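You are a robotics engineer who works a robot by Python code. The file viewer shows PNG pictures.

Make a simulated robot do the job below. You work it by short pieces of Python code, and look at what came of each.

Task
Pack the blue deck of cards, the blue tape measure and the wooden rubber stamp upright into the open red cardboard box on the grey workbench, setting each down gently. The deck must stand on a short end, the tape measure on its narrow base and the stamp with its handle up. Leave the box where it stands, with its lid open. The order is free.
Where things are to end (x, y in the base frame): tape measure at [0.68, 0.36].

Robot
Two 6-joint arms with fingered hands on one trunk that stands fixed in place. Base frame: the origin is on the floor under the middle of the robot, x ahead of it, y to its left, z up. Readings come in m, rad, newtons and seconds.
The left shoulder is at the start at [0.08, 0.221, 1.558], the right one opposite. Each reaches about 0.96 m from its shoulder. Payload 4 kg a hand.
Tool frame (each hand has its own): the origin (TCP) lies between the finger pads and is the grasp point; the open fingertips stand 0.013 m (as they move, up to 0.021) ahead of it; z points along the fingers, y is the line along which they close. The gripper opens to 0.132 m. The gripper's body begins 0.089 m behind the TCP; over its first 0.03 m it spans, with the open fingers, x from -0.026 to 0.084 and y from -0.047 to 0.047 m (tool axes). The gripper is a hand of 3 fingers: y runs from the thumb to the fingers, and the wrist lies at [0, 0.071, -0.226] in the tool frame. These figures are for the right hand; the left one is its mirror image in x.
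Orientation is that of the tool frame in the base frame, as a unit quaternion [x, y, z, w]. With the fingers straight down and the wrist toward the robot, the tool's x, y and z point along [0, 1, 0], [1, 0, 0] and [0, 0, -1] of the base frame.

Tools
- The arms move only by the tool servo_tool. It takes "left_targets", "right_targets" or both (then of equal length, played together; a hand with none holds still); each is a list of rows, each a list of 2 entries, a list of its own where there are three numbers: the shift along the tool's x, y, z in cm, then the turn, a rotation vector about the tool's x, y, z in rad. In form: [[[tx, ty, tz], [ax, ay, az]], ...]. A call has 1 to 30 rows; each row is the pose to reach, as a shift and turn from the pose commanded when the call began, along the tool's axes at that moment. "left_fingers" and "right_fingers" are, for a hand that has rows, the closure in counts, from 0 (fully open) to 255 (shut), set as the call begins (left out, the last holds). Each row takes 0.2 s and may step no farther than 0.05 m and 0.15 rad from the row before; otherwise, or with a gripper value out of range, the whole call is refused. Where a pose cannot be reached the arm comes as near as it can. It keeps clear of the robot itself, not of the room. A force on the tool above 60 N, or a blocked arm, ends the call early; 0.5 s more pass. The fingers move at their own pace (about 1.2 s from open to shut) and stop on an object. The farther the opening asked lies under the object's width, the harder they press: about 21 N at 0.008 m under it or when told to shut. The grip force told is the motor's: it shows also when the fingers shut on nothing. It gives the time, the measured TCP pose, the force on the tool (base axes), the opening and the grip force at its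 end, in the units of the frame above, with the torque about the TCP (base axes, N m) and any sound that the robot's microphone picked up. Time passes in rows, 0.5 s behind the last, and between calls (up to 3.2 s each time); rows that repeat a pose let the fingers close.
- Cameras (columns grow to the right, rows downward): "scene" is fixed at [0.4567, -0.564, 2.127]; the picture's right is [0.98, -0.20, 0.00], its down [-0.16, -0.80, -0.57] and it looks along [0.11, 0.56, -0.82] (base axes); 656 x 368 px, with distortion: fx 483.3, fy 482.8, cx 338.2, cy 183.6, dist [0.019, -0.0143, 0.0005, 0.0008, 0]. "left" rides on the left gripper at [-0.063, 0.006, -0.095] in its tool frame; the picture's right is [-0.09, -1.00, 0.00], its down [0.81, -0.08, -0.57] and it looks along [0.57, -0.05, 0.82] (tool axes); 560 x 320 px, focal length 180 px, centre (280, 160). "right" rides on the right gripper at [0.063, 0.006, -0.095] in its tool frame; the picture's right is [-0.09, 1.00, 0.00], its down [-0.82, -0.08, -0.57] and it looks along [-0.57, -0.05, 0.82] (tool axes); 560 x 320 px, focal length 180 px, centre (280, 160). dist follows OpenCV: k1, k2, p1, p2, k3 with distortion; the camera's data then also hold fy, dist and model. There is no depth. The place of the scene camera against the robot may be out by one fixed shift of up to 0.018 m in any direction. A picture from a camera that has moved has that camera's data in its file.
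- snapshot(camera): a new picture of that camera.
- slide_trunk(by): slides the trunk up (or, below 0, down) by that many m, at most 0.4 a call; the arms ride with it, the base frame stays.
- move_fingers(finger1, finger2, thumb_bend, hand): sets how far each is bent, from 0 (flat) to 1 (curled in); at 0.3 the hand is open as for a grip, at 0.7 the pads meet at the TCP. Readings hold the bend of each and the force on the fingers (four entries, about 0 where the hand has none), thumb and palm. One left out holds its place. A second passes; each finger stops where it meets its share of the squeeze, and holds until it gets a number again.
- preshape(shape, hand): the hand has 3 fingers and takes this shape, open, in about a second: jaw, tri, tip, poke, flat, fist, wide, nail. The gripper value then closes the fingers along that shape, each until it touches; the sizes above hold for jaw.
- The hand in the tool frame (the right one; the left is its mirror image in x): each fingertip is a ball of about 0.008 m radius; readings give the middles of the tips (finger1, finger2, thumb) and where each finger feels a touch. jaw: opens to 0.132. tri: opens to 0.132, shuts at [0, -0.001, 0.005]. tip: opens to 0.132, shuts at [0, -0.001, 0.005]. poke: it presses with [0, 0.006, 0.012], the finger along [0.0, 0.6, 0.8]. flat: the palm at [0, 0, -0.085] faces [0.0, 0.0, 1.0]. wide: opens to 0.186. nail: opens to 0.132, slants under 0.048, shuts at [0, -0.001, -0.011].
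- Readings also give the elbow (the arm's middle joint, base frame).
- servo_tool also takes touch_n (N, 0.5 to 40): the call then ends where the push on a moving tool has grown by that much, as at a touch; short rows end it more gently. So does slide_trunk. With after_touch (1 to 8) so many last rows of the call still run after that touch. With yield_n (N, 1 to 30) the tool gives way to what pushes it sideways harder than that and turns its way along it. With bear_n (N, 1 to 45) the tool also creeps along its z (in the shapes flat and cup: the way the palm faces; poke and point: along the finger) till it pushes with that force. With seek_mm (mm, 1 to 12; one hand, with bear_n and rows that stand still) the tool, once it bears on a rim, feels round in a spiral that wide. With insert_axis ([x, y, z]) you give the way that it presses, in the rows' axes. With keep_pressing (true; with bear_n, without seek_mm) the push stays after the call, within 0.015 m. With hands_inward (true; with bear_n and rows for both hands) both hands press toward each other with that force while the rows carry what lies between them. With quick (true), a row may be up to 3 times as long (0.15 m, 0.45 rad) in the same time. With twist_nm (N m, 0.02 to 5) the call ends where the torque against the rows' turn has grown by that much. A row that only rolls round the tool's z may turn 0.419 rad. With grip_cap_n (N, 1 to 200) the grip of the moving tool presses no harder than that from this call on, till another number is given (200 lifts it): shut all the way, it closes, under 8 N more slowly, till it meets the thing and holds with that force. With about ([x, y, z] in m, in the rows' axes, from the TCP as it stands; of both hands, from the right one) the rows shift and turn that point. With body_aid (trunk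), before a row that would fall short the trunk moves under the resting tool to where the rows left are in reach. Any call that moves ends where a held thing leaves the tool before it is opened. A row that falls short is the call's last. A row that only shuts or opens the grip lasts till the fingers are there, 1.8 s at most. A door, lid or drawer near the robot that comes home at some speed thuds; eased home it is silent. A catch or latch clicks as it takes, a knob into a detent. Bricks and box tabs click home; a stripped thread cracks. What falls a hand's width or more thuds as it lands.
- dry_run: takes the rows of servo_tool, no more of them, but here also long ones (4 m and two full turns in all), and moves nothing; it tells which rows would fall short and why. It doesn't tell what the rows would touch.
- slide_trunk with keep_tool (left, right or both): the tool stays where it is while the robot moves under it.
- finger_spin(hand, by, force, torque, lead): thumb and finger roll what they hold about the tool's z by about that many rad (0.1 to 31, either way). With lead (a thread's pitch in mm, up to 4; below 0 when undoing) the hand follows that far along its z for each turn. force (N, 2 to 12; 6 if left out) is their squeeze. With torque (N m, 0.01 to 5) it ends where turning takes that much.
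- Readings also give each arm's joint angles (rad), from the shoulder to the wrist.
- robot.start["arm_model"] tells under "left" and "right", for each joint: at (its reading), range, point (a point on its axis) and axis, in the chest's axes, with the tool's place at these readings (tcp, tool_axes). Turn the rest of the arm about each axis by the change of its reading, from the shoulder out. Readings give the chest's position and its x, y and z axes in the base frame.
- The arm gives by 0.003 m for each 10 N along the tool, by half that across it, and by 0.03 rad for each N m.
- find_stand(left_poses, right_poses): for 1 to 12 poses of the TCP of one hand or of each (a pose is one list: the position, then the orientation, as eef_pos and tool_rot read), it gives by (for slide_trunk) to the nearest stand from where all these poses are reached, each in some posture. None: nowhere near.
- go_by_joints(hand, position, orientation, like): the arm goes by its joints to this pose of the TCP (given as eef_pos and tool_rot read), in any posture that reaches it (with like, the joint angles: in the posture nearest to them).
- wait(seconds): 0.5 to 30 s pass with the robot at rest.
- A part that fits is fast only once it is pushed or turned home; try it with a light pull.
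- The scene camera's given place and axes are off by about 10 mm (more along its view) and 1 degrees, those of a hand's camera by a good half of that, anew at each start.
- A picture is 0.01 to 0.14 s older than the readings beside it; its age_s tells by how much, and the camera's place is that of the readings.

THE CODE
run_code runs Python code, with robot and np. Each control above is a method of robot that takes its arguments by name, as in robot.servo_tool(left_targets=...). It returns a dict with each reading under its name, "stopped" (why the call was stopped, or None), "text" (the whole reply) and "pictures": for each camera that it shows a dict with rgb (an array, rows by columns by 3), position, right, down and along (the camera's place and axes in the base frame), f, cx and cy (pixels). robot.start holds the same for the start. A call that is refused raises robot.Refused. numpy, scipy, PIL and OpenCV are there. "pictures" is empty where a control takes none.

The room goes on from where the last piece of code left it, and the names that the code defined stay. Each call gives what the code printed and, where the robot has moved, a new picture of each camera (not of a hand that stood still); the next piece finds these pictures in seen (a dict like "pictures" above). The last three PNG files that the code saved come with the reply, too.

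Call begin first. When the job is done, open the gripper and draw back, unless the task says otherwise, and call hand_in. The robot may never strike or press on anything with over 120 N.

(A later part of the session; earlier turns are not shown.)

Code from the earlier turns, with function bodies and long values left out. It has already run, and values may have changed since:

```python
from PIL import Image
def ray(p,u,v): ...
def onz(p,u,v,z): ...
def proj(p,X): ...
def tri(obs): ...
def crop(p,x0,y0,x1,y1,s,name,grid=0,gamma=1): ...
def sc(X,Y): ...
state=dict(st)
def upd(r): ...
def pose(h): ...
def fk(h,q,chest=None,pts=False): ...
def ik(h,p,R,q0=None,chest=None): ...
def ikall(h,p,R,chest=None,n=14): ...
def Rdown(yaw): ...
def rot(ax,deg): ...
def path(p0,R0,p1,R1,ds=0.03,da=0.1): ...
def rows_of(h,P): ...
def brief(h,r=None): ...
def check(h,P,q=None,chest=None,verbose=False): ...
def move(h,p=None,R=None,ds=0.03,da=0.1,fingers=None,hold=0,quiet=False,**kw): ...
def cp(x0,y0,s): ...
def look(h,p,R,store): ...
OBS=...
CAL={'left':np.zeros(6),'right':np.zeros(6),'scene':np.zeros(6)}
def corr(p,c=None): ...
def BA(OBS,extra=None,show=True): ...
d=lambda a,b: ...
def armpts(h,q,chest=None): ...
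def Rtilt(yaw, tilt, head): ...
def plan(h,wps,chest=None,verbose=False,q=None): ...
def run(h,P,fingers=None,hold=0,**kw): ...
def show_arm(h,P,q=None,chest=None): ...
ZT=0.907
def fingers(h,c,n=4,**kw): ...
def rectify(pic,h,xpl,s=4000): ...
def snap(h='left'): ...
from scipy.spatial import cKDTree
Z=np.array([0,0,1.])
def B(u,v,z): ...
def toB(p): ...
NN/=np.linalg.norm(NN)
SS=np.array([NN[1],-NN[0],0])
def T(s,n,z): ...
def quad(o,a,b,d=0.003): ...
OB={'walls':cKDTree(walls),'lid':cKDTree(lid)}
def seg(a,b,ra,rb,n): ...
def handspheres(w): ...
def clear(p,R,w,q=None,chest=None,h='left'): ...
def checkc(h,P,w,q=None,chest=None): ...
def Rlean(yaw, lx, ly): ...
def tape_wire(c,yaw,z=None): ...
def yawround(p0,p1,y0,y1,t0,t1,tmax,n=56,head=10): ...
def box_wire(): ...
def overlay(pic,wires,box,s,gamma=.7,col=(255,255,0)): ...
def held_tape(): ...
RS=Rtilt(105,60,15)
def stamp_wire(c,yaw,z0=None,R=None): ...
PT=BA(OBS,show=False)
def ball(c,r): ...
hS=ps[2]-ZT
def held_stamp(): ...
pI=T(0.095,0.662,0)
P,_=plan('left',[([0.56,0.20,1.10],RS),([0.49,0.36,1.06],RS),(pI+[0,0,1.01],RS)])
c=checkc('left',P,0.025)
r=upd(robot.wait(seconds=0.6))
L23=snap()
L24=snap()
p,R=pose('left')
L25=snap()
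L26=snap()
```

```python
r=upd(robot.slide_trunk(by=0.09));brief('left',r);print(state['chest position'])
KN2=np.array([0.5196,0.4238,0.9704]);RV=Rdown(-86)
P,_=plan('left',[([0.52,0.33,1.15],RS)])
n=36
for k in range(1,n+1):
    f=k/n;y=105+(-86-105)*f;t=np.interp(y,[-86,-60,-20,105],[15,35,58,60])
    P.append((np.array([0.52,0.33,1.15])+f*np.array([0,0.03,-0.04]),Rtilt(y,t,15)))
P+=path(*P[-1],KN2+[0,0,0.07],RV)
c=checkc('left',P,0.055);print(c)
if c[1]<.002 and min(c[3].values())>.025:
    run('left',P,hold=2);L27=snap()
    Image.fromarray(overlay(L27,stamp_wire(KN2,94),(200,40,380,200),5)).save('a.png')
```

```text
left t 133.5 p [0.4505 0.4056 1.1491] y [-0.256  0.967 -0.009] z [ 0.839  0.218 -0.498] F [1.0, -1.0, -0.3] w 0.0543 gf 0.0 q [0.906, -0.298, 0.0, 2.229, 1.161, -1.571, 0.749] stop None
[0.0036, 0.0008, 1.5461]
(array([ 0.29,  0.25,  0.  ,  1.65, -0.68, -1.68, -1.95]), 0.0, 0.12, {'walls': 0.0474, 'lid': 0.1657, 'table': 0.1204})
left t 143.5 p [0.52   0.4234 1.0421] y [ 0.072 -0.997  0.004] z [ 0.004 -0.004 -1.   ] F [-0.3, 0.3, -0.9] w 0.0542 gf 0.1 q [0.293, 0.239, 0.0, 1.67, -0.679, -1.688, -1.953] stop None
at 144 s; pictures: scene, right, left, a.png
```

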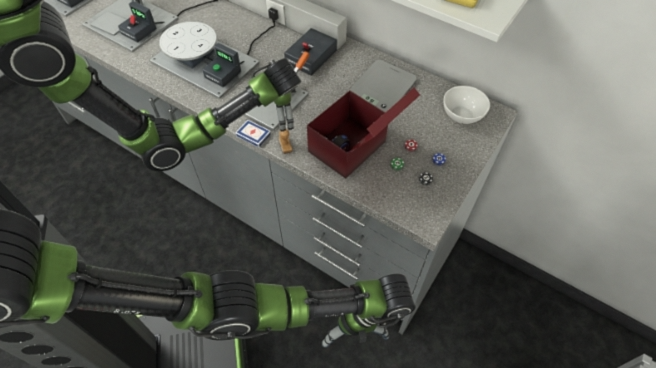

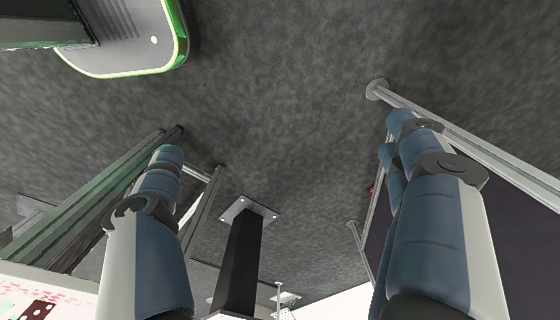

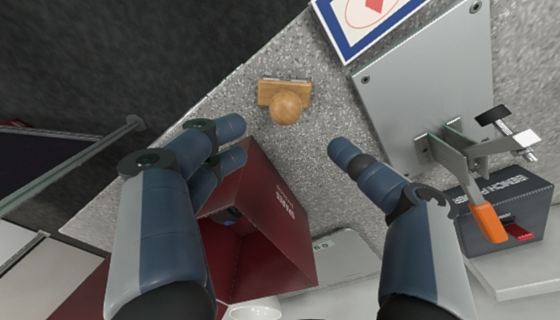

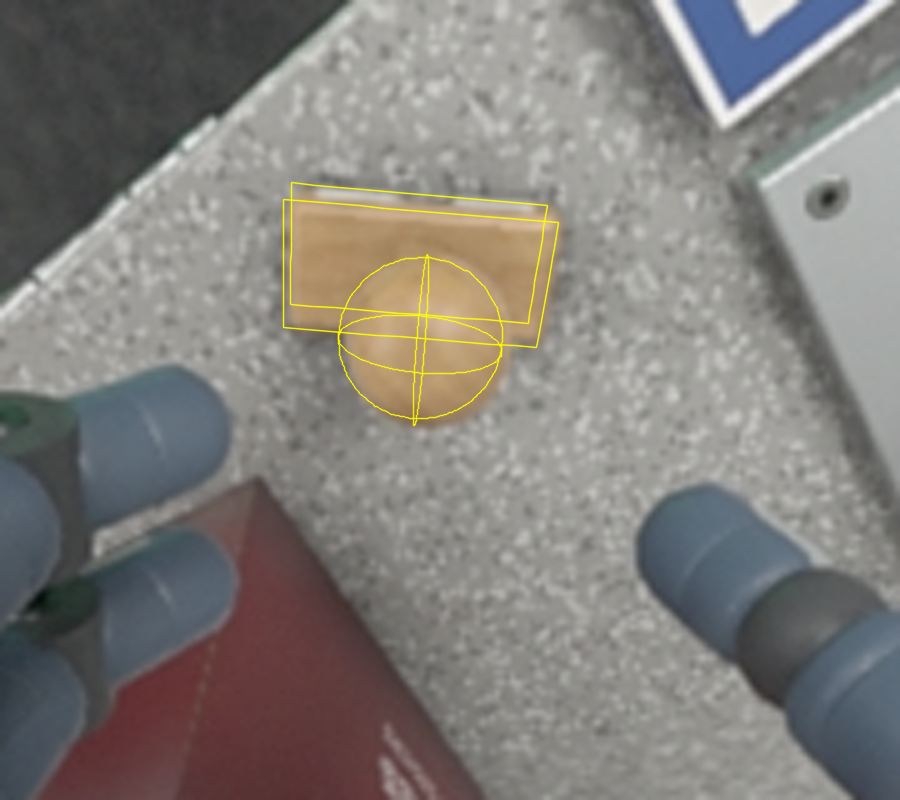

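```python
KN2=np.array([0.5196,0.4246,0.9704])
pS2=KN2+[0,0,0.002]-0.0007*RV[:,1]
print(checkc('left',path(*pose('left'),pS2,RV),0.055))
move('left',pS2+[0,0,0.025],RV,ds=0.012,hold=1)
move('left',pS2,RV,ds=0.005,hold=2,touch_n=3)
fingers('left',175,n=4)
L28=snap();p,R=pose('left');print(R.T@(KN2-p))
Image.fromarray(overlay(L28,stamp_wire(KN2,94),(200,80,380,220),5)).save('a.png')
```

```text
(array([ 0.3 ,  0.22,  0.  ,  1.49, -0.68, -1.53, -1.83]), 0.0, 0.06, {'walls': 0.0438, 'lid': 0.1724, 'table': 0.0524})
left t 145.1 p [0.5207 0.428  0.9949] y [ 0.068 -0.998  0.002] z [-0.006 -0.002 -1.   ] F [-0.6, -0.4, -0.4] w 0.0542 gf 0.1 q [0.297, 0.225, 0.0, 1.553, -0.675, -1.59, -1.878] stop None
left t 146.7 p [0.5194 0.4237 0.974 ] y [ 0.068 -0.998 -0.006] z [ 0.002  0.006 -1.   ] F [-0.3, 0.2, 0.6] w 0.0542 gf 0.0 q [0.288, 0.209, 0.0, 1.51, -0.682, -1.541, -1.829] stop None
175 w 0.0415 gf 0.1 [[-0.0123, 0.0286, 0.005], [0.0115, 0.0275, 0.005], [-0.0002, -0.0296, 0.0042]] [0.0, 0.0, 0.0, 0.0, 0.0, 0.0] F [-0.3, -0.2, -0.8] None
[ 0.0001 -0.0008  0.0038]
at 148 s; pictures: scene, left, a.png
```

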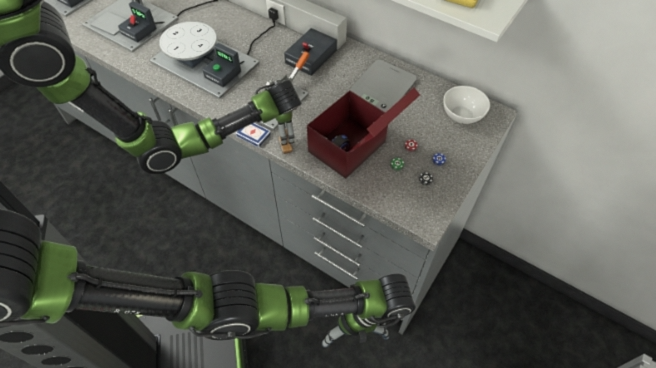

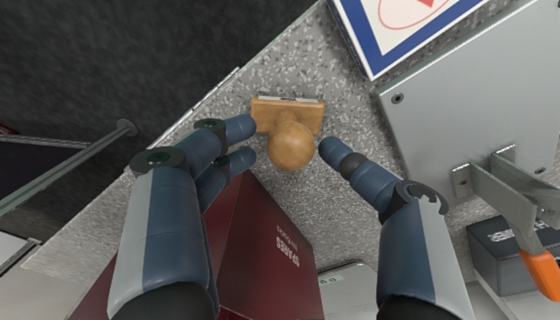

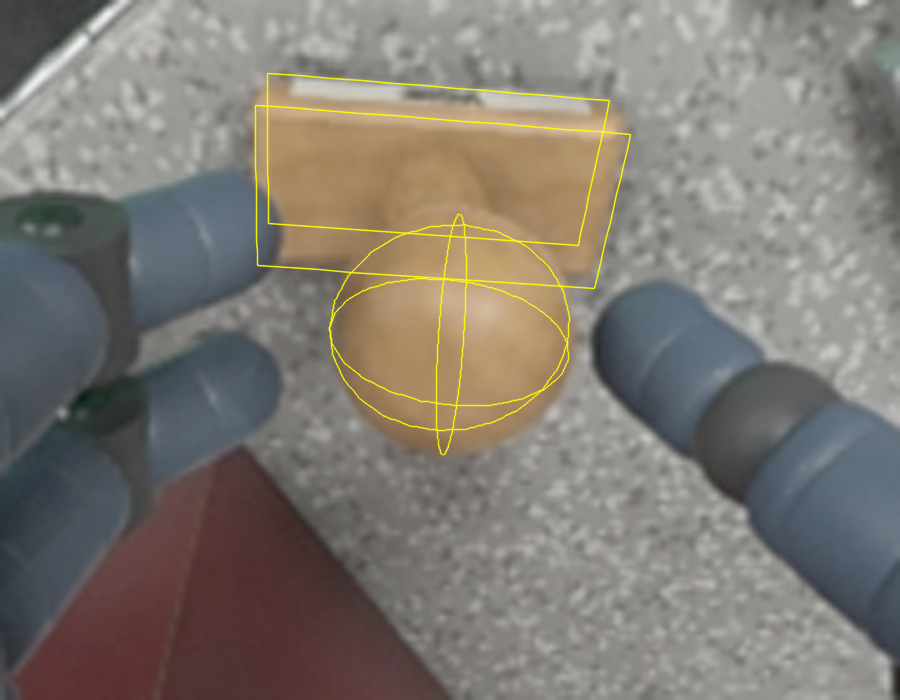

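```python
r=upd(robot.servo_tool(left_targets=[[[0.0,-0.1,0.2],[0,0,0]]]*3))
fingers('left',255,n=6,grip_cap_n=4)
fingers('left',255,n=4,grip_cap_n=12)
ps,Rs=pose('left');hS=ps[2]-ZT;L29=snap()
def held_stamp():
    p,R=pose('left');return [p+((w-ps)@Rs)@R.T for w in stamp_wire(KN2,94)]
i1=overlay(L29,held_stamp(),(200,80,380,220),4)
move('left',ps+[0,0,0.03],RV,ds=0.006,hold=2);L30=snap();print(state['left_finger forces'])
Image.fromarray(np.hstack([i1,overlay(L30,held_stamp(),(200,80,380,220),4)])).save('a.png')
```

```text
255 w 0.0253 gf 3.8 [[-0.0115, 0.0197, 0.0058], [0.0121, 0.0199, 0.005], [-0.0002, -0.0208, 0.004]] [1.8, 1.7, 0.0, 0.1, 3.7, 0.0] F [0.7, 0.9, 0.3] None
255 w 0.0248 gf 12.2 [[-0.0115, 0.0197, 0.0058], [0.0121, 0.0199, 0.005], [-0.0007, -0.0185, 0.0037]] [5.3, 5.0, 0.1, 0.0, 10.2, 0.0] F [0.3, -0.6, -0.7] None
left t 153.4 p [0.5193 0.4258 1.0016] y [ 0.068 -0.998  0.004] z [-0.002 -0.004 -1.   ] F [-0.1, -0.4, 0.7] w 0.0248 gf 12.3 q [0.297, 0.218, 0.0, 1.583, -0.672, -1.604, -1.888] stop None
[5.2, 5.1, 0.1, 0.1, 10.0, 0.1]
at 153 s; pictures: scene, left, a.png
```

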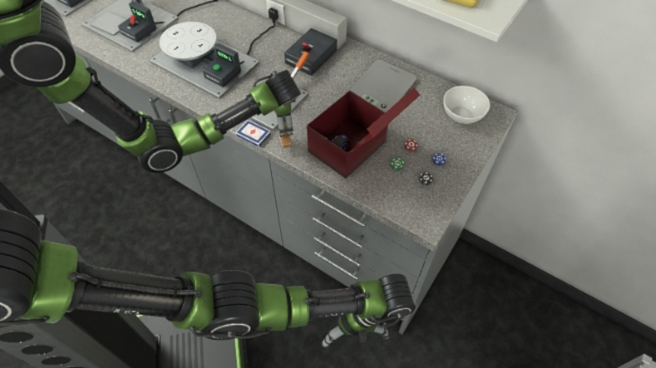

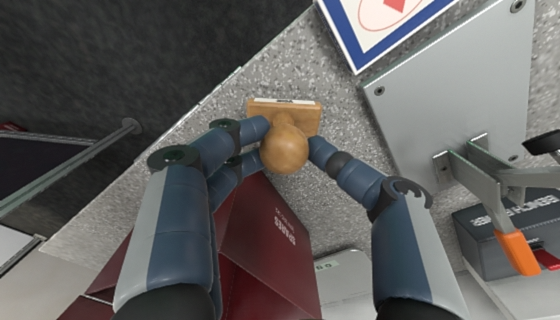

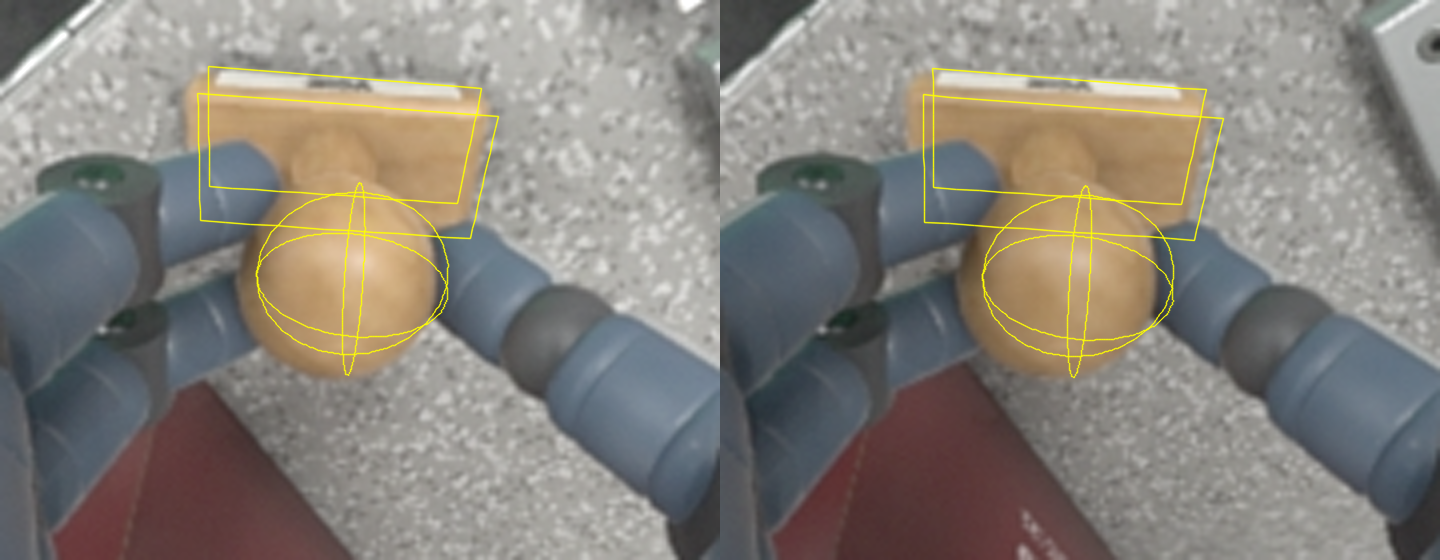

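```python
def cloud(W): return np.vstack([np.linspace(a,b,12) for w in W for a,b in zip(w[:-1],w[1:])])
OB['tape']=cKDTree(cloud(tape_wire((0.681,0.360),37.6,ZT+.003)))
for u,v in((0.02,0.04),(0.018,0.043),(0.02,-0.04),(0.018,-0.043)):
    for yaw in(-142.4,-135):
        R=Rdown(yaw);p=B(u,v,ZT+hS+.003)
        P=path(B(u,v,1.13),R,p,R)
        print(u,v,yaw,checkc('left',P,0.04,ik('left',*P[0],[0.2,.7,0,1,-.3,-1.3,-2.7])[0]))
```

```text
0.02 0.04 -142.4 (array([ 0.17,  0.83,  0.  ,  0.49, -0.46, -0.74, -2.4 ]), 0.0, 0.18, {'walls': 0.0136, 'lid': 0.0143, 'tape': 0.007, 'table': 0.0551})
0.02 0.04 -135 (array([ 0.15,  0.88,  0.  ,  0.38, -0.58, -0.76, -2.19]), 0.0, 0.23, {'walls': 0.0083, 'lid': 0.0091, 'tape': 0.0096, 'table': 0.0551})
0.018 0.043 -142.4 (array([ 0.16,  0.83,  0.  ,  0.49, -0.47, -0.74, -2.39]), 0.0, 0.18, {'walls': 0.0113, 'lid': 0.0113, 'tape': 0.0087, 'table': 0.0551})
0.018 0.043 -135 (array([ 0.15,  0.88,  0.  ,  0.39, -0.58, -0.77, -2.18]), 0.0, 0.23, {'walls': 0.0053, 'lid': 0.0062, 'tape': 0.0117, 'table': 0.0551})
0.02 -0.04 -142.4 (array([ 0.29,  0.64,  0.  ,  0.85, -0.32, -0.84, -2.64]), 0.0, 0.1, {'walls': 0.0136, 'lid': 0.0941, 'tape': 0.0088, 'table': 0.0551})
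0.02 -0.04 -135 (array([ 0.27,  0.66,  0.  ,  0.81, -0.42, -0.88, -2.46]), 0.0, 0.11, {'walls': 0.0141, 'lid': 0.0888, 'tape': 0.007, 'table': 0.0551})
0.018 -0.043 -142.4 (array([ 0.29,  0.63,  0.  ,  0.87, -0.31, -0.85, -2.65]), 0.0, 0.1, {'walls': 0.0113, 'lid': 0.0971, 'tape': 0.0107, 'table': 0.0551})
0.018 -0.043 -135 (array([ 0.28,  0.64,  0.  ,  0.84, -0.41, -0.89, -2.47]), 0.0, 0.11, {'walls': 0.0161, 'lid': 0.0918, 'tape': 0.0083, 'table': 0.0551})
at 153 s; pictures: none, as the robot has not moved
```

```python
uS,vS=0.021,-0.042;RF=Rdown(-141)
P,_=plan('left',[([0.52,0.425,1.13],Rdown(-125)),(B(uS,vS,1.13),RF)]);c=checkc('left',P,0.025);print(c)
if c[1]<.002 and min(c[3].values())>.025:
    run('left',P,hold=2)
    move('left',B(uS,vS,1.075),RF,ds=0.012,hold=2,touch_n=3);L31=snap()
    Image.fromarray(overlay(L31,box_wire()+held_stamp()+tape_wire((0.681,0.360),37.6,ZT+.003),(0,0,560,320),2.5,.6)).save('a.png')
```

```text
(array([ 0.29,  0.65,  0.  ,  1.27, -0.26, -1.28, -2.76]), 0.0, 0.12, {'walls': 0.0499, 'lid': 0.13, 'tape': 0.1311, 'table': 0.0999})
left t 156.8 p [0.7035 0.4316 1.1281] y [-0.772 -0.635 -0.001] z [-0.001  0.003 -1.   ] F [0.4, -0.7, -1.2] w 0.0248 gf 12.0 q [0.284, 0.641, 0.0, 1.3, -0.265, -1.29, -2.752] stop None
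left t 159.4 p [0.7041 0.4321 1.0765] y [-0.778 -0.628  0.001] z [-0.002  0.001 -1.   ] F [0.1, 0.4, -0.3] w 0.0245 gf 11.7 q [0.286, 0.616, 0.0, 1.19, -0.272, -1.157, -2.723] stop None
at 159 s; pictures: scene, left, a.png
```

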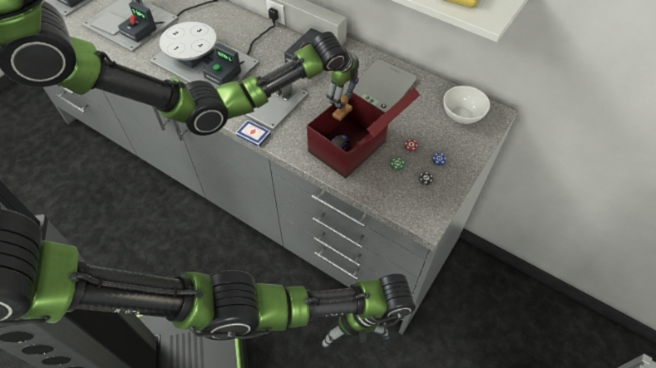

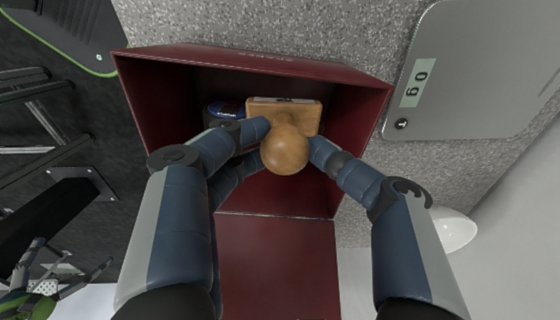

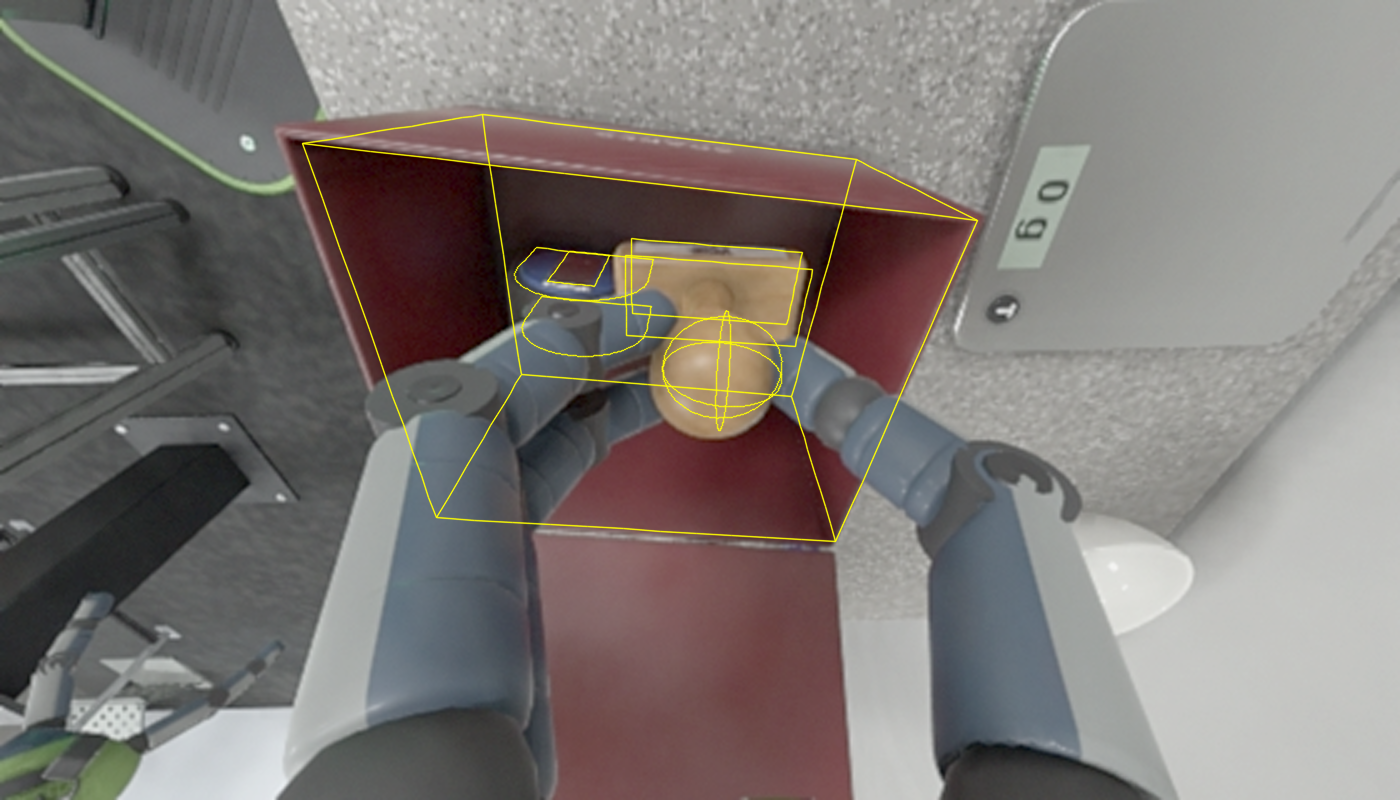

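```python
r=move('left',B(uS,vS,ZT+hS+0.014),RF,ds=0.008,hold=2,touch_n=2.5)
if not r['stopped']:
    r=move('left',B(uS,vS,ZT+hS-0.003),RF,ds=0.001,touch_n=1.8)
    r=upd(robot.wait(seconds=0.6));brief('left',r);print(state['left_finger forces'],pose('left')[0][2]-ps[2],toB(pose('left')[0]))
L32=snap()
Image.fromarray(overlay(L32,box_wire()+held_stamp()+tape_wire((0.681,0.360),37.6,ZT+.003),(0,0,560,320),2.5,.6)).save('a.png')
```

```text
left t 163.6 p [0.706  0.4339 0.9858] y [-0.778 -0.628  0.   ] z [ 0. -0. -1.] F [-0.5, -0.1, -0.4] w 0.024 gf 11.8 q [0.288, 0.625, 0.0, 0.911, -0.318, -0.897, -2.634] stop None
left t 167.3 p [0.7057 0.4322 0.9745] y [-0.778 -0.628  0.001] z [-0.002  0.001 -1.   ] F [-0.3, 0.1, -0.3] w 0.0237 gf 12.6 q [0.286, 0.632, 0.0, 0.862, -0.332, -0.859, -2.613] stop stopped in row 16 (left hand): the force on the tool changed by as much as was asked; the commanded pose now lies on the row's line, as far along as the tool got
left t 167.9 p [0.7057 0.4322 0.9746] y [-0.778 -0.628  0.001] z [-0.002  0.001 -1.   ] F [-0.4, -0.2, -0.3] w 0.0237 gf 12.4 q [0.286, 0.632, 0.0, 0.862, -0.332, -0.859, -2.613] stop None
[5.6, 5.7, 0.0, 0.0, 10.0, 0.0] 0.0025000000000000577 [ 0.0216 -0.041   0.9746]
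at 168 s; pictures: scene, left, a.png
```

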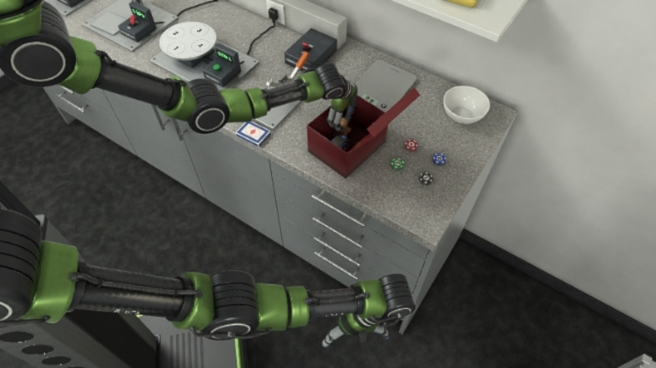

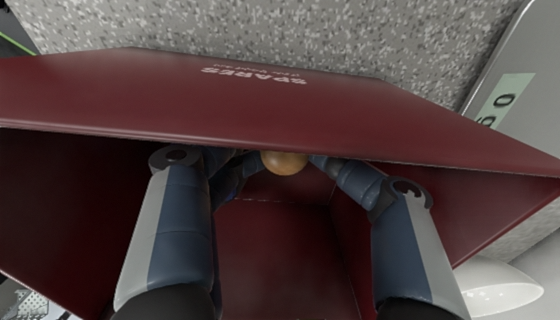

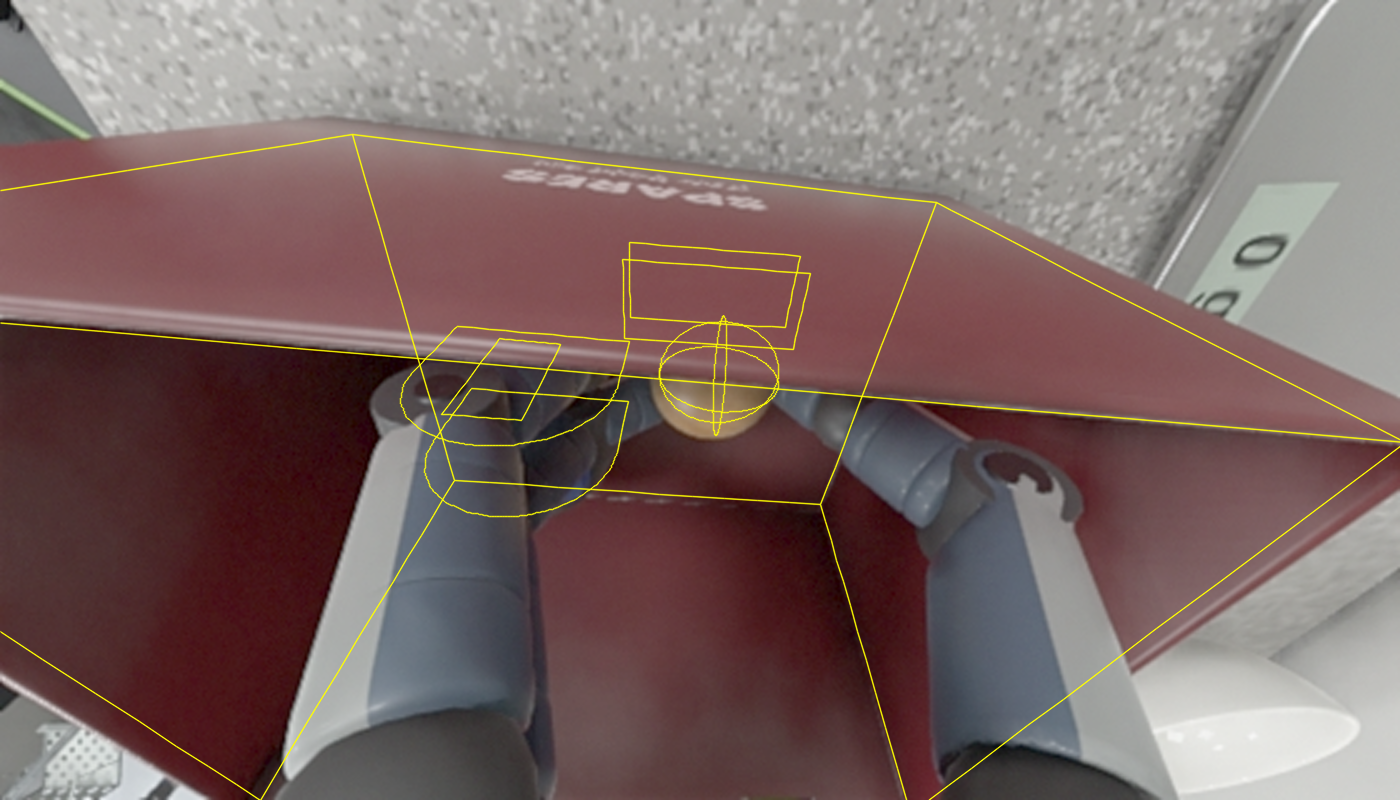

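```python
r=upd(robot.servo_tool(left_targets=[[[0,0,0.03],[0,0,0]]]*2))
fingers('left',255,n=3,grip_cap_n=3)
fingers('left',195,n=3)
fingers('left',172,n=4)
p,R=pose('left');pStamp=p.copy()
move('left',p+[0,0,0.035],RF,ds=0.007,touch_n=3)
move('left',p+[0,0,0.115],RF,ds=0.015,hold=2)
move('left',B(0.02,0.0,1.11),RF,ds=0.015,hold=2)
L33=snap()
WT=tape_wire((0.681,0.360),37.6,ZT+.003);WS=stamp_wire(pStamp+0.001*RF[:,1],39,ZT+.003)
Image.fromarray(overlay(L33,box_wire()+WS+WT,(120,0,440,220),4,.55)).save('a.png')
```

```text
255 w 0.0251 gf 3.3 [[-0.0117, 0.0186, 0.0047], [0.012, 0.0202, 0.0049], [-0.0002, -0.0206, 0.004]] [2.3, 1.6, 0.0, 0.0, 2.9, 0.0] F [0.3, -0.4, -0.7] None
195 w 0.0308 gf 0.1 [[-0.0117, 0.0227, 0.0052], [0.0124, 0.0236, 0.0048], [-0.0001, -0.0254, 0.0043]] [0.0, 0.1, 0.1, 0.0, 0.1, 0.1] F [0.8, 0.4, 0.1] None
172 w 0.0422 gf 0.1 [[-0.0114, 0.0293, 0.0055], [0.0113, 0.0286, 0.005], [0.0003, -0.0315, 0.004]] [0.0, 0.1, 0.0, 0.0, 0.0, 0.0] F [-0.1, 0.2, -0.3] None
left t 174.6 p [0.7039 0.4335 1.0117] y [-0.778 -0.628  0.001] z [-0.002  0.001 -1.   ] F [0.6, 0.1, 0.5] w 0.0424 gf 0.0 q [0.288, 0.606, 0.0, 1.012, -0.3, -0.976, -2.663] stop None
left t 176.2 p [0.7051 0.4318 1.0876] y [-0.778 -0.628 -0.008] z [ 0.011 -0.001 -1.   ] F [0.9, 0.1, -0.1] w 0.0424 gf 0.0 q [0.286, 0.614, 0.0, 1.223, -0.265, -1.18, -2.728] stop None
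left t 177.6 p [0.7315 0.3974 1.1118] y [-0.776 -0.63  -0.001] z [-0.001  0.003 -1.   ] F [0.7, -0.5, -0.9] w 0.0424 gf 0.1 q [0.22, 0.682, 0.0, 1.175, -0.309, -1.225, -2.672] stop None
at 178 s; pictures: scene, left, a.png
```

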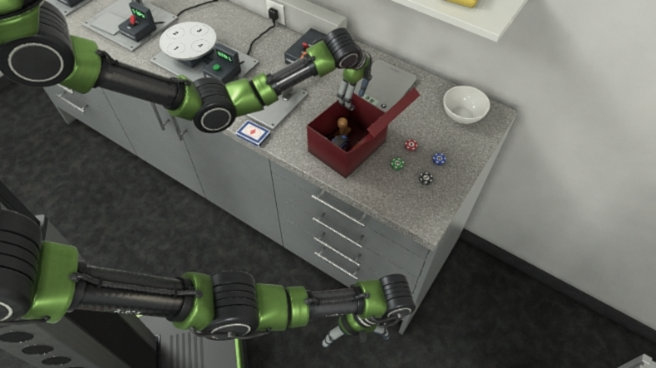

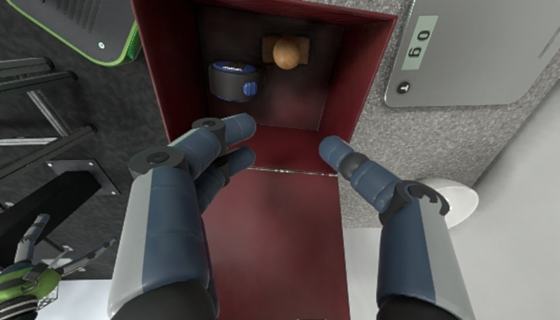

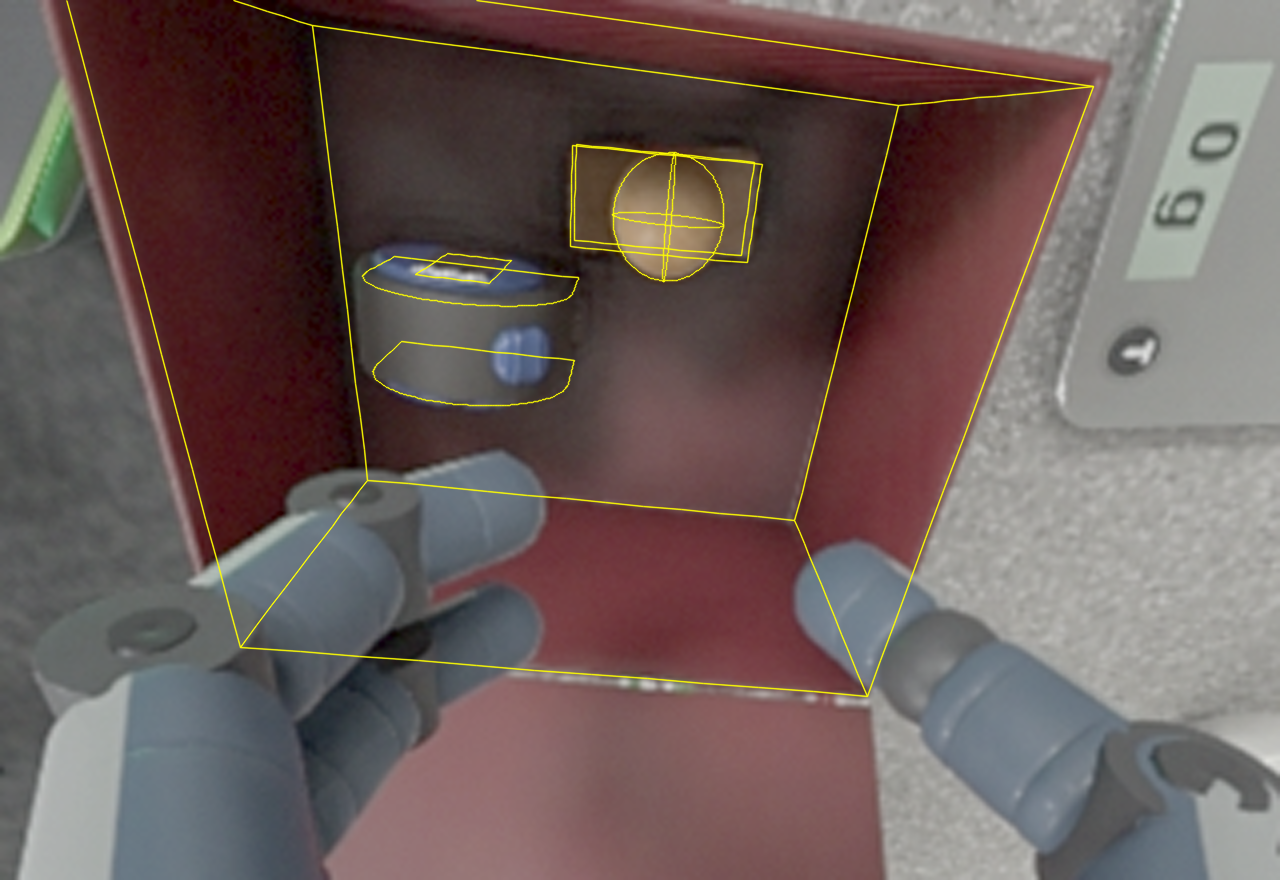

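```python
OB['stamp']=cKDTree(cloud(WS))
DC=np.mean([PT[k] for k in('dFL','dFR','dBR','dBL')],0);e=PT['dFR']+PT['dBR']-PT['dFL']-PT['dBL'];yD=np.degrees(np.arctan2(e[1],e[0]));print(DC,yD,PT['bolt2'],PT['bFL0'])
RD=Rdown(yD)
P,_=plan('left',[(B(-0.03,-0.04,1.13),Rdown(-135)),([0.50,0.44,1.10],Rdown(-100)),([DC[0],DC[1],1.02],Rdown(-65)),([DC[0],DC[1],0.985],RD)]);c=checkc('left',P,0.11);print(c)
print(checkc('left',path([DC[0],DC[1],0.985]*np.ones(3),RD,np.array([DC[0],DC[1],0.92]),RD),0.11,c[0]))
```

```text
[0.4239 0.4896 0.9248] -43.01224691502914 [0.4904 0.5128 0.9195] [0.5871 0.3876 0.9094]
(array([ 0.51,  0.19,  0.  ,  1.56, -0.71, -1.91, -1.45]), 0.0, 0.11, {'walls': 0.0765, 'lid': 0.0949, 'tape': 0.1281, 'stamp': 0.1262, 'table': 0.065})
(array([ 0.51,  0.2 ,  0.  ,  1.37, -0.67, -1.76, -1.33]), 0.0, 0.07, {'walls': 0.113, 'lid': 0.2393, 'tape': 0.1854, 'stamp': 0.1861, 'table': 0.0})
at 178 s; pictures: none, as the robot has not moved
```

```python
run('left',P[:12]);run('left',P[12:],fingers=35,hold=2)
def deck_wire(c,yaw,z0,th=0.0175):
    e=np.array([np.cos(np.radians(yaw)),np.sin(np.radians(yaw)),0]);n=np.array([e[1],-e[0],0]);c=np.array([c[0],c[1],z0])
    cs_=[(-1,-1),(-1,1),(1,1),(1,-1),(-1,-1)]
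    W=[np.array([c+a*.046*e+b*.033*n+h*Z for a,b in cs_]) for h in(0,th)]
    return W+[np.array([W[0][i],W[1][i]]) for i in range(4)]
L34=snap()
crop(L34,160,0,420,200,5,'b.png',10,.8)
Image.fromarray(overlay(L34,deck_wire(DC,yD,0.907),(160,0,420,200),5)).save('a.png')
```

```text
left t 180.5 p [0.4766 0.4532 1.0773] y [ 0.004 -1.     0.006] z [-0.002 -0.006 -1.   ] F [0.8, 0.5, 0.7] w 0.0424 gf 0.1 q [0.393, 0.178, 0.0, 1.864, -0.639, -1.702, -2.159] stop None
left t 182.8 p [0.4239 0.4914 0.9859] y [ 0.732 -0.682 -0.003] z [ 0.     0.004 -1.   ] F [-0.5, 1.0, 0.0] w 0.1144 gf 0.1 q [0.513, 0.187, 0.0, 1.574, -0.71, -1.909, -1.457] stop None
at 183 s; pictures: scene, left, b.png, a.png
```

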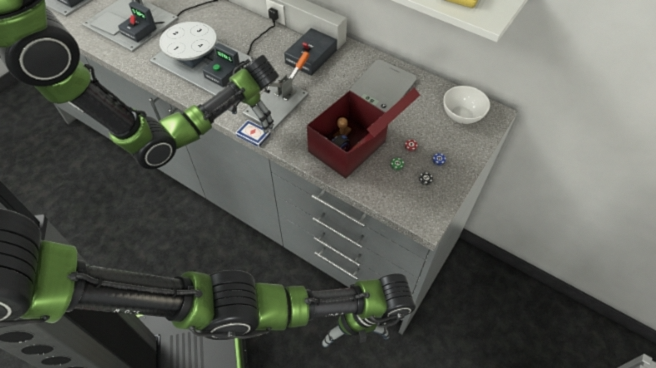

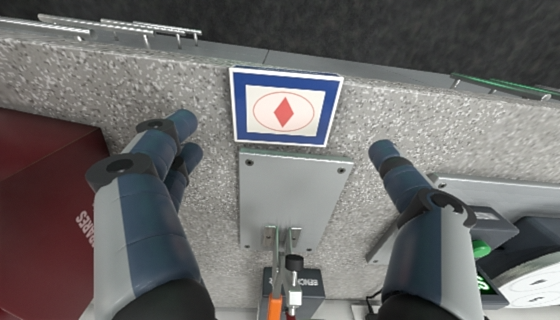

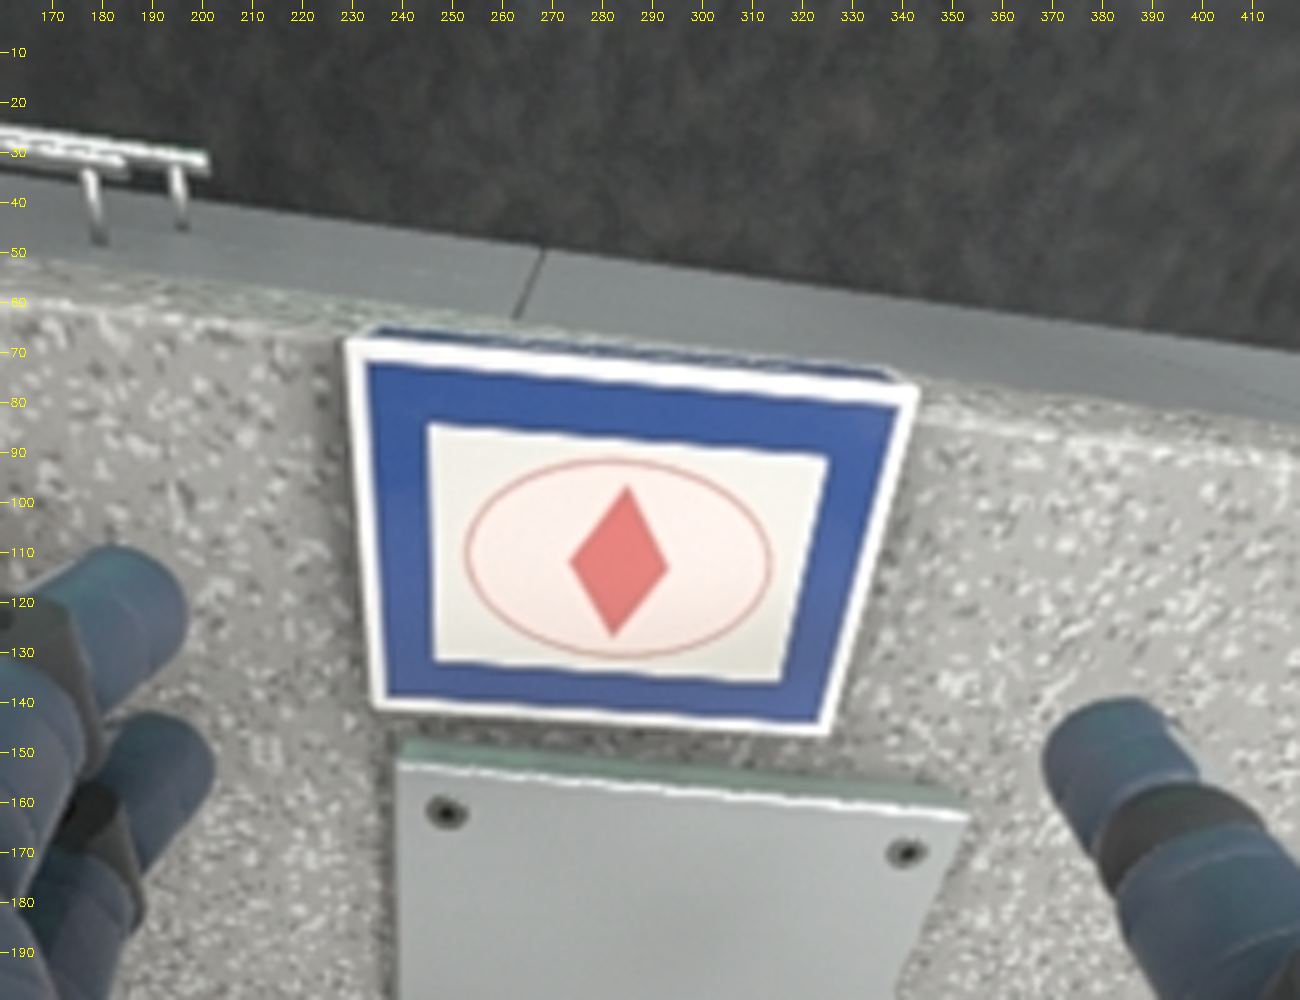

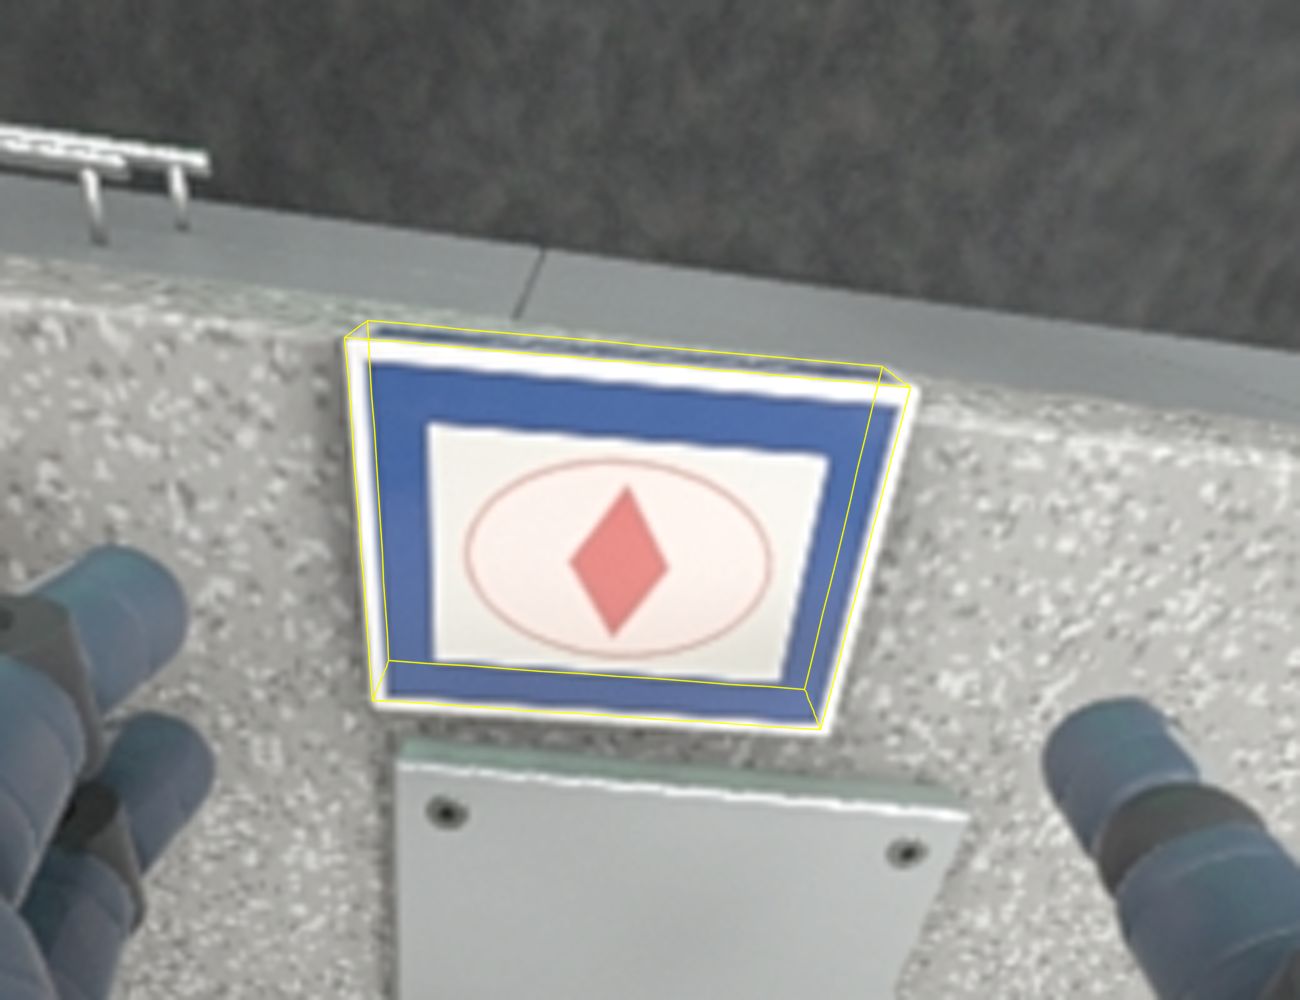

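```python
a34=cp(160,0,5)
OBS['dFR'].append((L34,*a34(345,338)));OBS['dFL'].append((L34,*a34(920,385)));OBS['dBR'].append((L34,*a34(374,709)));OBS['dBL'].append((L34,*a34(829,736)));OBS['dc'].append((L34,*a34(619,564)))
OBS['bolt2'].append((L34,*a34(447,812)));OBS['bolt1'].append((L34,*a34(907,853)))
PT=BA(OBS,show=False);print(CAL['left'])
for n in('dFL','dFR','dBR','dBL','dc','bolt1','bolt2','bFL0'): print(n,PT[n],[round(float(np.linalg.norm(proj(corr(p),PT[n])[0]-(u,v))),1) for p,u,v in OBS[n]])
DC=np.mean([PT[k] for k in('dFL','dFR','dBR','dBL')],0);e=PT['dFR']+PT['dBR']-PT['dFL']-PT['dBL'];yD=np.degrees(np.arctan2(e[1],e[0]));print(DC,yD,np.linalg.norm(e)/2)
RD=Rdown(yD);pD=np.array([DC[0],DC[1],0])+0.0005*RD[:,1]
move('left',pD+[0,0,0.935],RD,ds=0.012,hold=2)
L35=snap()
r=move('left',pD+[0,0,0.912],RD,ds=0.001,touch_n=2)
print(state['left_fingertips'],state['left_finger forces'])
Image.fromarray(overlay(snap(),deck_wire(DC,yD,DC[2]-.0175),(150,40,420,230),4)).save('a.png')
```

```text
[-0.0051  0.0031 -0.0025 -0.0084  0.0029  0.0126]
dFL [0.3667 0.4962 0.927 ] [0.5, 0.2, 0.5, 0.1, 0.3]
dFR [0.4348 0.4336 0.925 ] [0.1, 0.5, 0.4, 0.4, 0.2]
dBR [0.4796 0.4827 0.9264] [0.7, 0.4, 0.2, 0.2, 0.6]
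dBL [0.4117 0.5451 0.926 ] [0.7, 0.1, 0.5, 0.5, 0.9]
dc [0.4232 0.4896 0.9257] [0.8, 0.1, 0.2, 0.1, 0.5]
bolt1 [0.4138 0.5873 0.9217] [0.1, 0.4, 0.3, 0.5, 0.1, 0.9]
bolt2 [0.4897 0.5128 0.9208] [0.6, 0.3, 0.3, 0.3, 0.5]
bFL0 [0.5867 0.3879 0.9097] [0.2, 0.2, 0.2]
[0.4232 0.4894 0.9261] -42.54840981738209 0.09238362046233461
left t 184.3 p [0.422  0.4877 0.935 ] y [ 0.738 -0.675  0.002] z [-0.002 -0.005 -1.   ] F [-0.2, 0.0, -0.5] w 0.1144 gf 0.0 q [0.511, 0.187, 0.0, 1.431, -0.675, -1.81, -1.356] stop None
left t 187.9 p [0.4231 0.4896 0.923 ] y [ 0.738 -0.675 -0.002] z [-0.001  0.002 -1.   ] F [0.3, 0.3, 0.4] w 0.1128 gf 0.0 q [0.51, 0.19, 0.0, 1.388, -0.675, -1.778, -1.328] stop stopped in row 15 (left hand): the force on the tool changed by as much as was asked; the commanded pose now lies on the row's line, as far along as the tool got
[[-0.0124, 0.0654, 0.0061], [0.0121, 0.0649, 0.0053], [-0.0001, -0.066, 0.0045]] [0.1, 0.1, 0.2, 0.0, 0.0, 0.0]
at 188 s; pictures: scene, left, a.png
```

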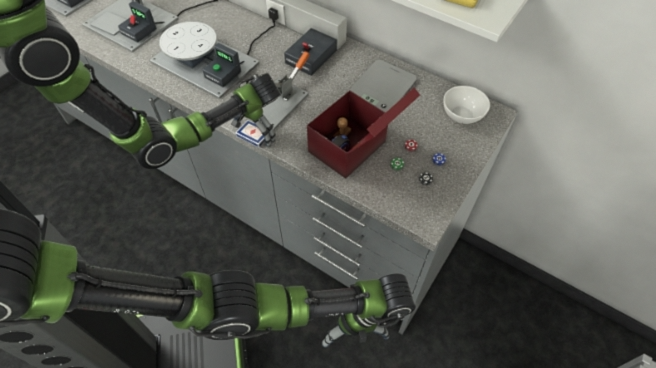

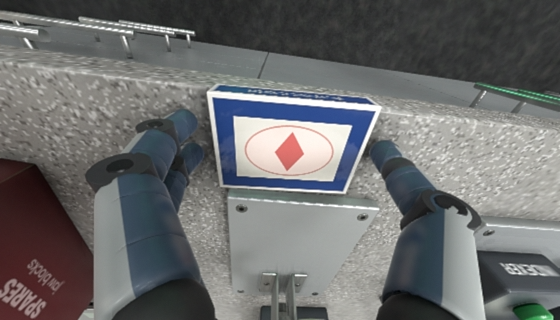

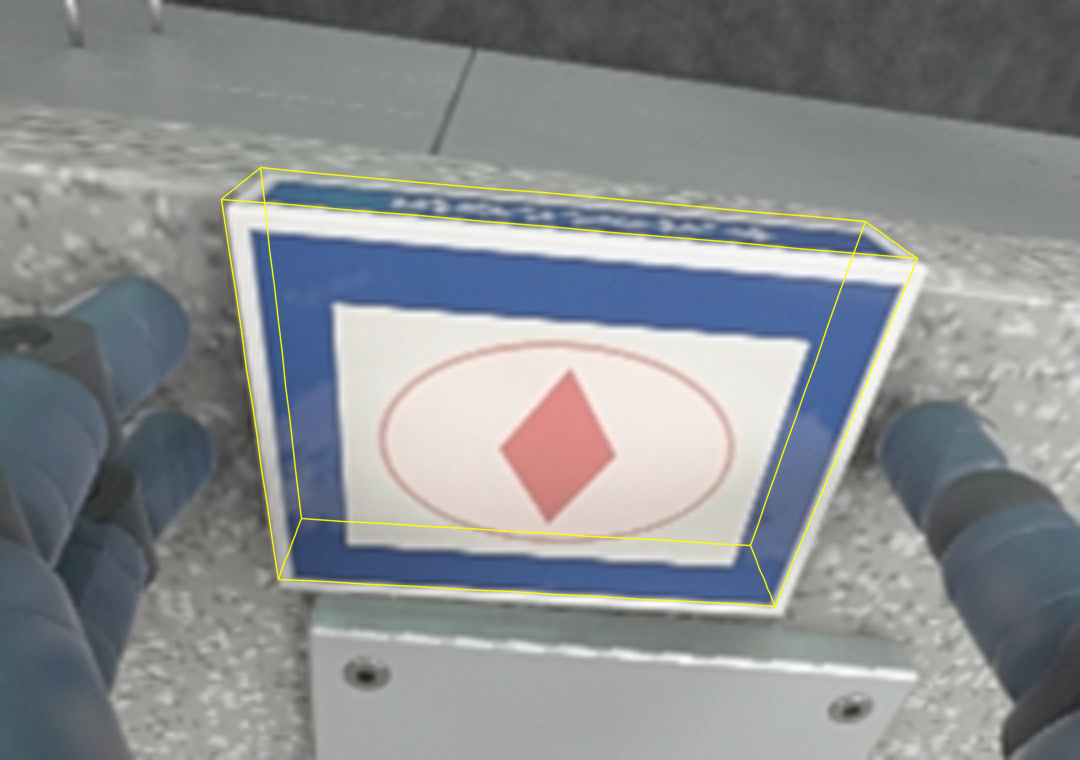

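```python
ZB=0.9097
Lc=snap()
for pic,f,pts in((L34,a34,[(0,300),(330,340),(940,420),(1290,464)]),(Lc,cp(150,40,4),[(10,167),(200,192),(940,290),(1070,303)]),(L27,cp(200,40,5),[(5,305),(350,5)])):
    print([(round(onz(corr(pic),*f(*q),ZB)@SS,4),round(onz(corr(pic),*f(*q),ZB)@NN,4)) for q in pts])
print(PT['corner']@SS,PT['corner']@NN)
r=upd(robot.servo_tool(left_targets=[[[0,0,-0.08],[0,0,0]]]*2))
fingers('left',60,n=3)
fingers('left',255,n=6,grip_cap_n=5)
fingers('left',255,n=4,grip_cap_n=12)
pd,Rd=pose('left');L36=snap()
def held_deck():
    p,R=pose('left');return [p+((w-pd)@Rd)@R.T for w in deck_wire(DC,yD,ZB,0.0168)]
i1=overlay(L36,held_deck(),(170,60,410,220),3)
move('left',pd+[0,0,0.025],RD,ds=0.005,hold=2);L37=snap();print(state['left_finger forces'])
Image.fromarray(np.hstack([i1,overlay(L37,held_deck(),(170,60,410,220),3)])).save('a.png')
```

```text
[(np.float64(0.0887), np.float64(0.6146)), (np.float64(0.0336), np.float64(0.6167)), (np.float64(-0.0767), np.float64(0.6219)), (np.float64(-0.1456), np.float64(0.6248))]
[(np.float64(0.0627), np.float64(0.6164)), (np.float64(0.036), np.float64(0.6176)), (np.float64(-0.0806), np.float64(0.6231)), (np.float64(-0.1031), np.float64(0.6235))]
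[(np.float64(0.1848), np.float64(0.6065)), (np.float64(0.0747), np.float64(0.6131))]
0.6541880590898271 0.5881402219708651
60 w 0.0996 gf 0.0 [[-0.0121, 0.058, 0.0045], [0.0119, 0.0587, 0.0046], [0.0, -0.0605, 0.0044]] [0.0, 3.1, 0.1, 0.1, 0.0, 0.0] F [-0.4, 1.0, 2.5] None
255 w 0.0877 gf 5.0 [[-0.0126, 0.0515, 0.0052], [0.0121, 0.0528, 0.0053], [-0.0008, -0.053, 0.0041]] [3.9, 3.7, 0.0, 0.0, 5.4, 0.0] F [0.2, -0.3, 3.2] None
255 w 0.0867 gf 11.9 [[-0.0126, 0.0515, 0.0052], [0.012, 0.0523, 0.0052], [0.0, -0.0528, 0.0034]] [7.8, 7.1, 0.0, 0.0, 11.8, 0.0] F [1.1, -0.3, 3.0] None
left t 194.2 p [0.424  0.4898 0.9465] y [ 0.738 -0.675 -0.003] z [-0.003  0.001 -1.   ] F [0.4, -0.1, -0.6] w 0.0866 gf 11.8 q [0.51, 0.187, 0.0, 1.461, -0.688, -1.834, -1.372] stop None
[6.1, 6.2, 0.0, 0.1, 12.2, 0.0]
at 194 s; pictures: scene, left, a.png
```

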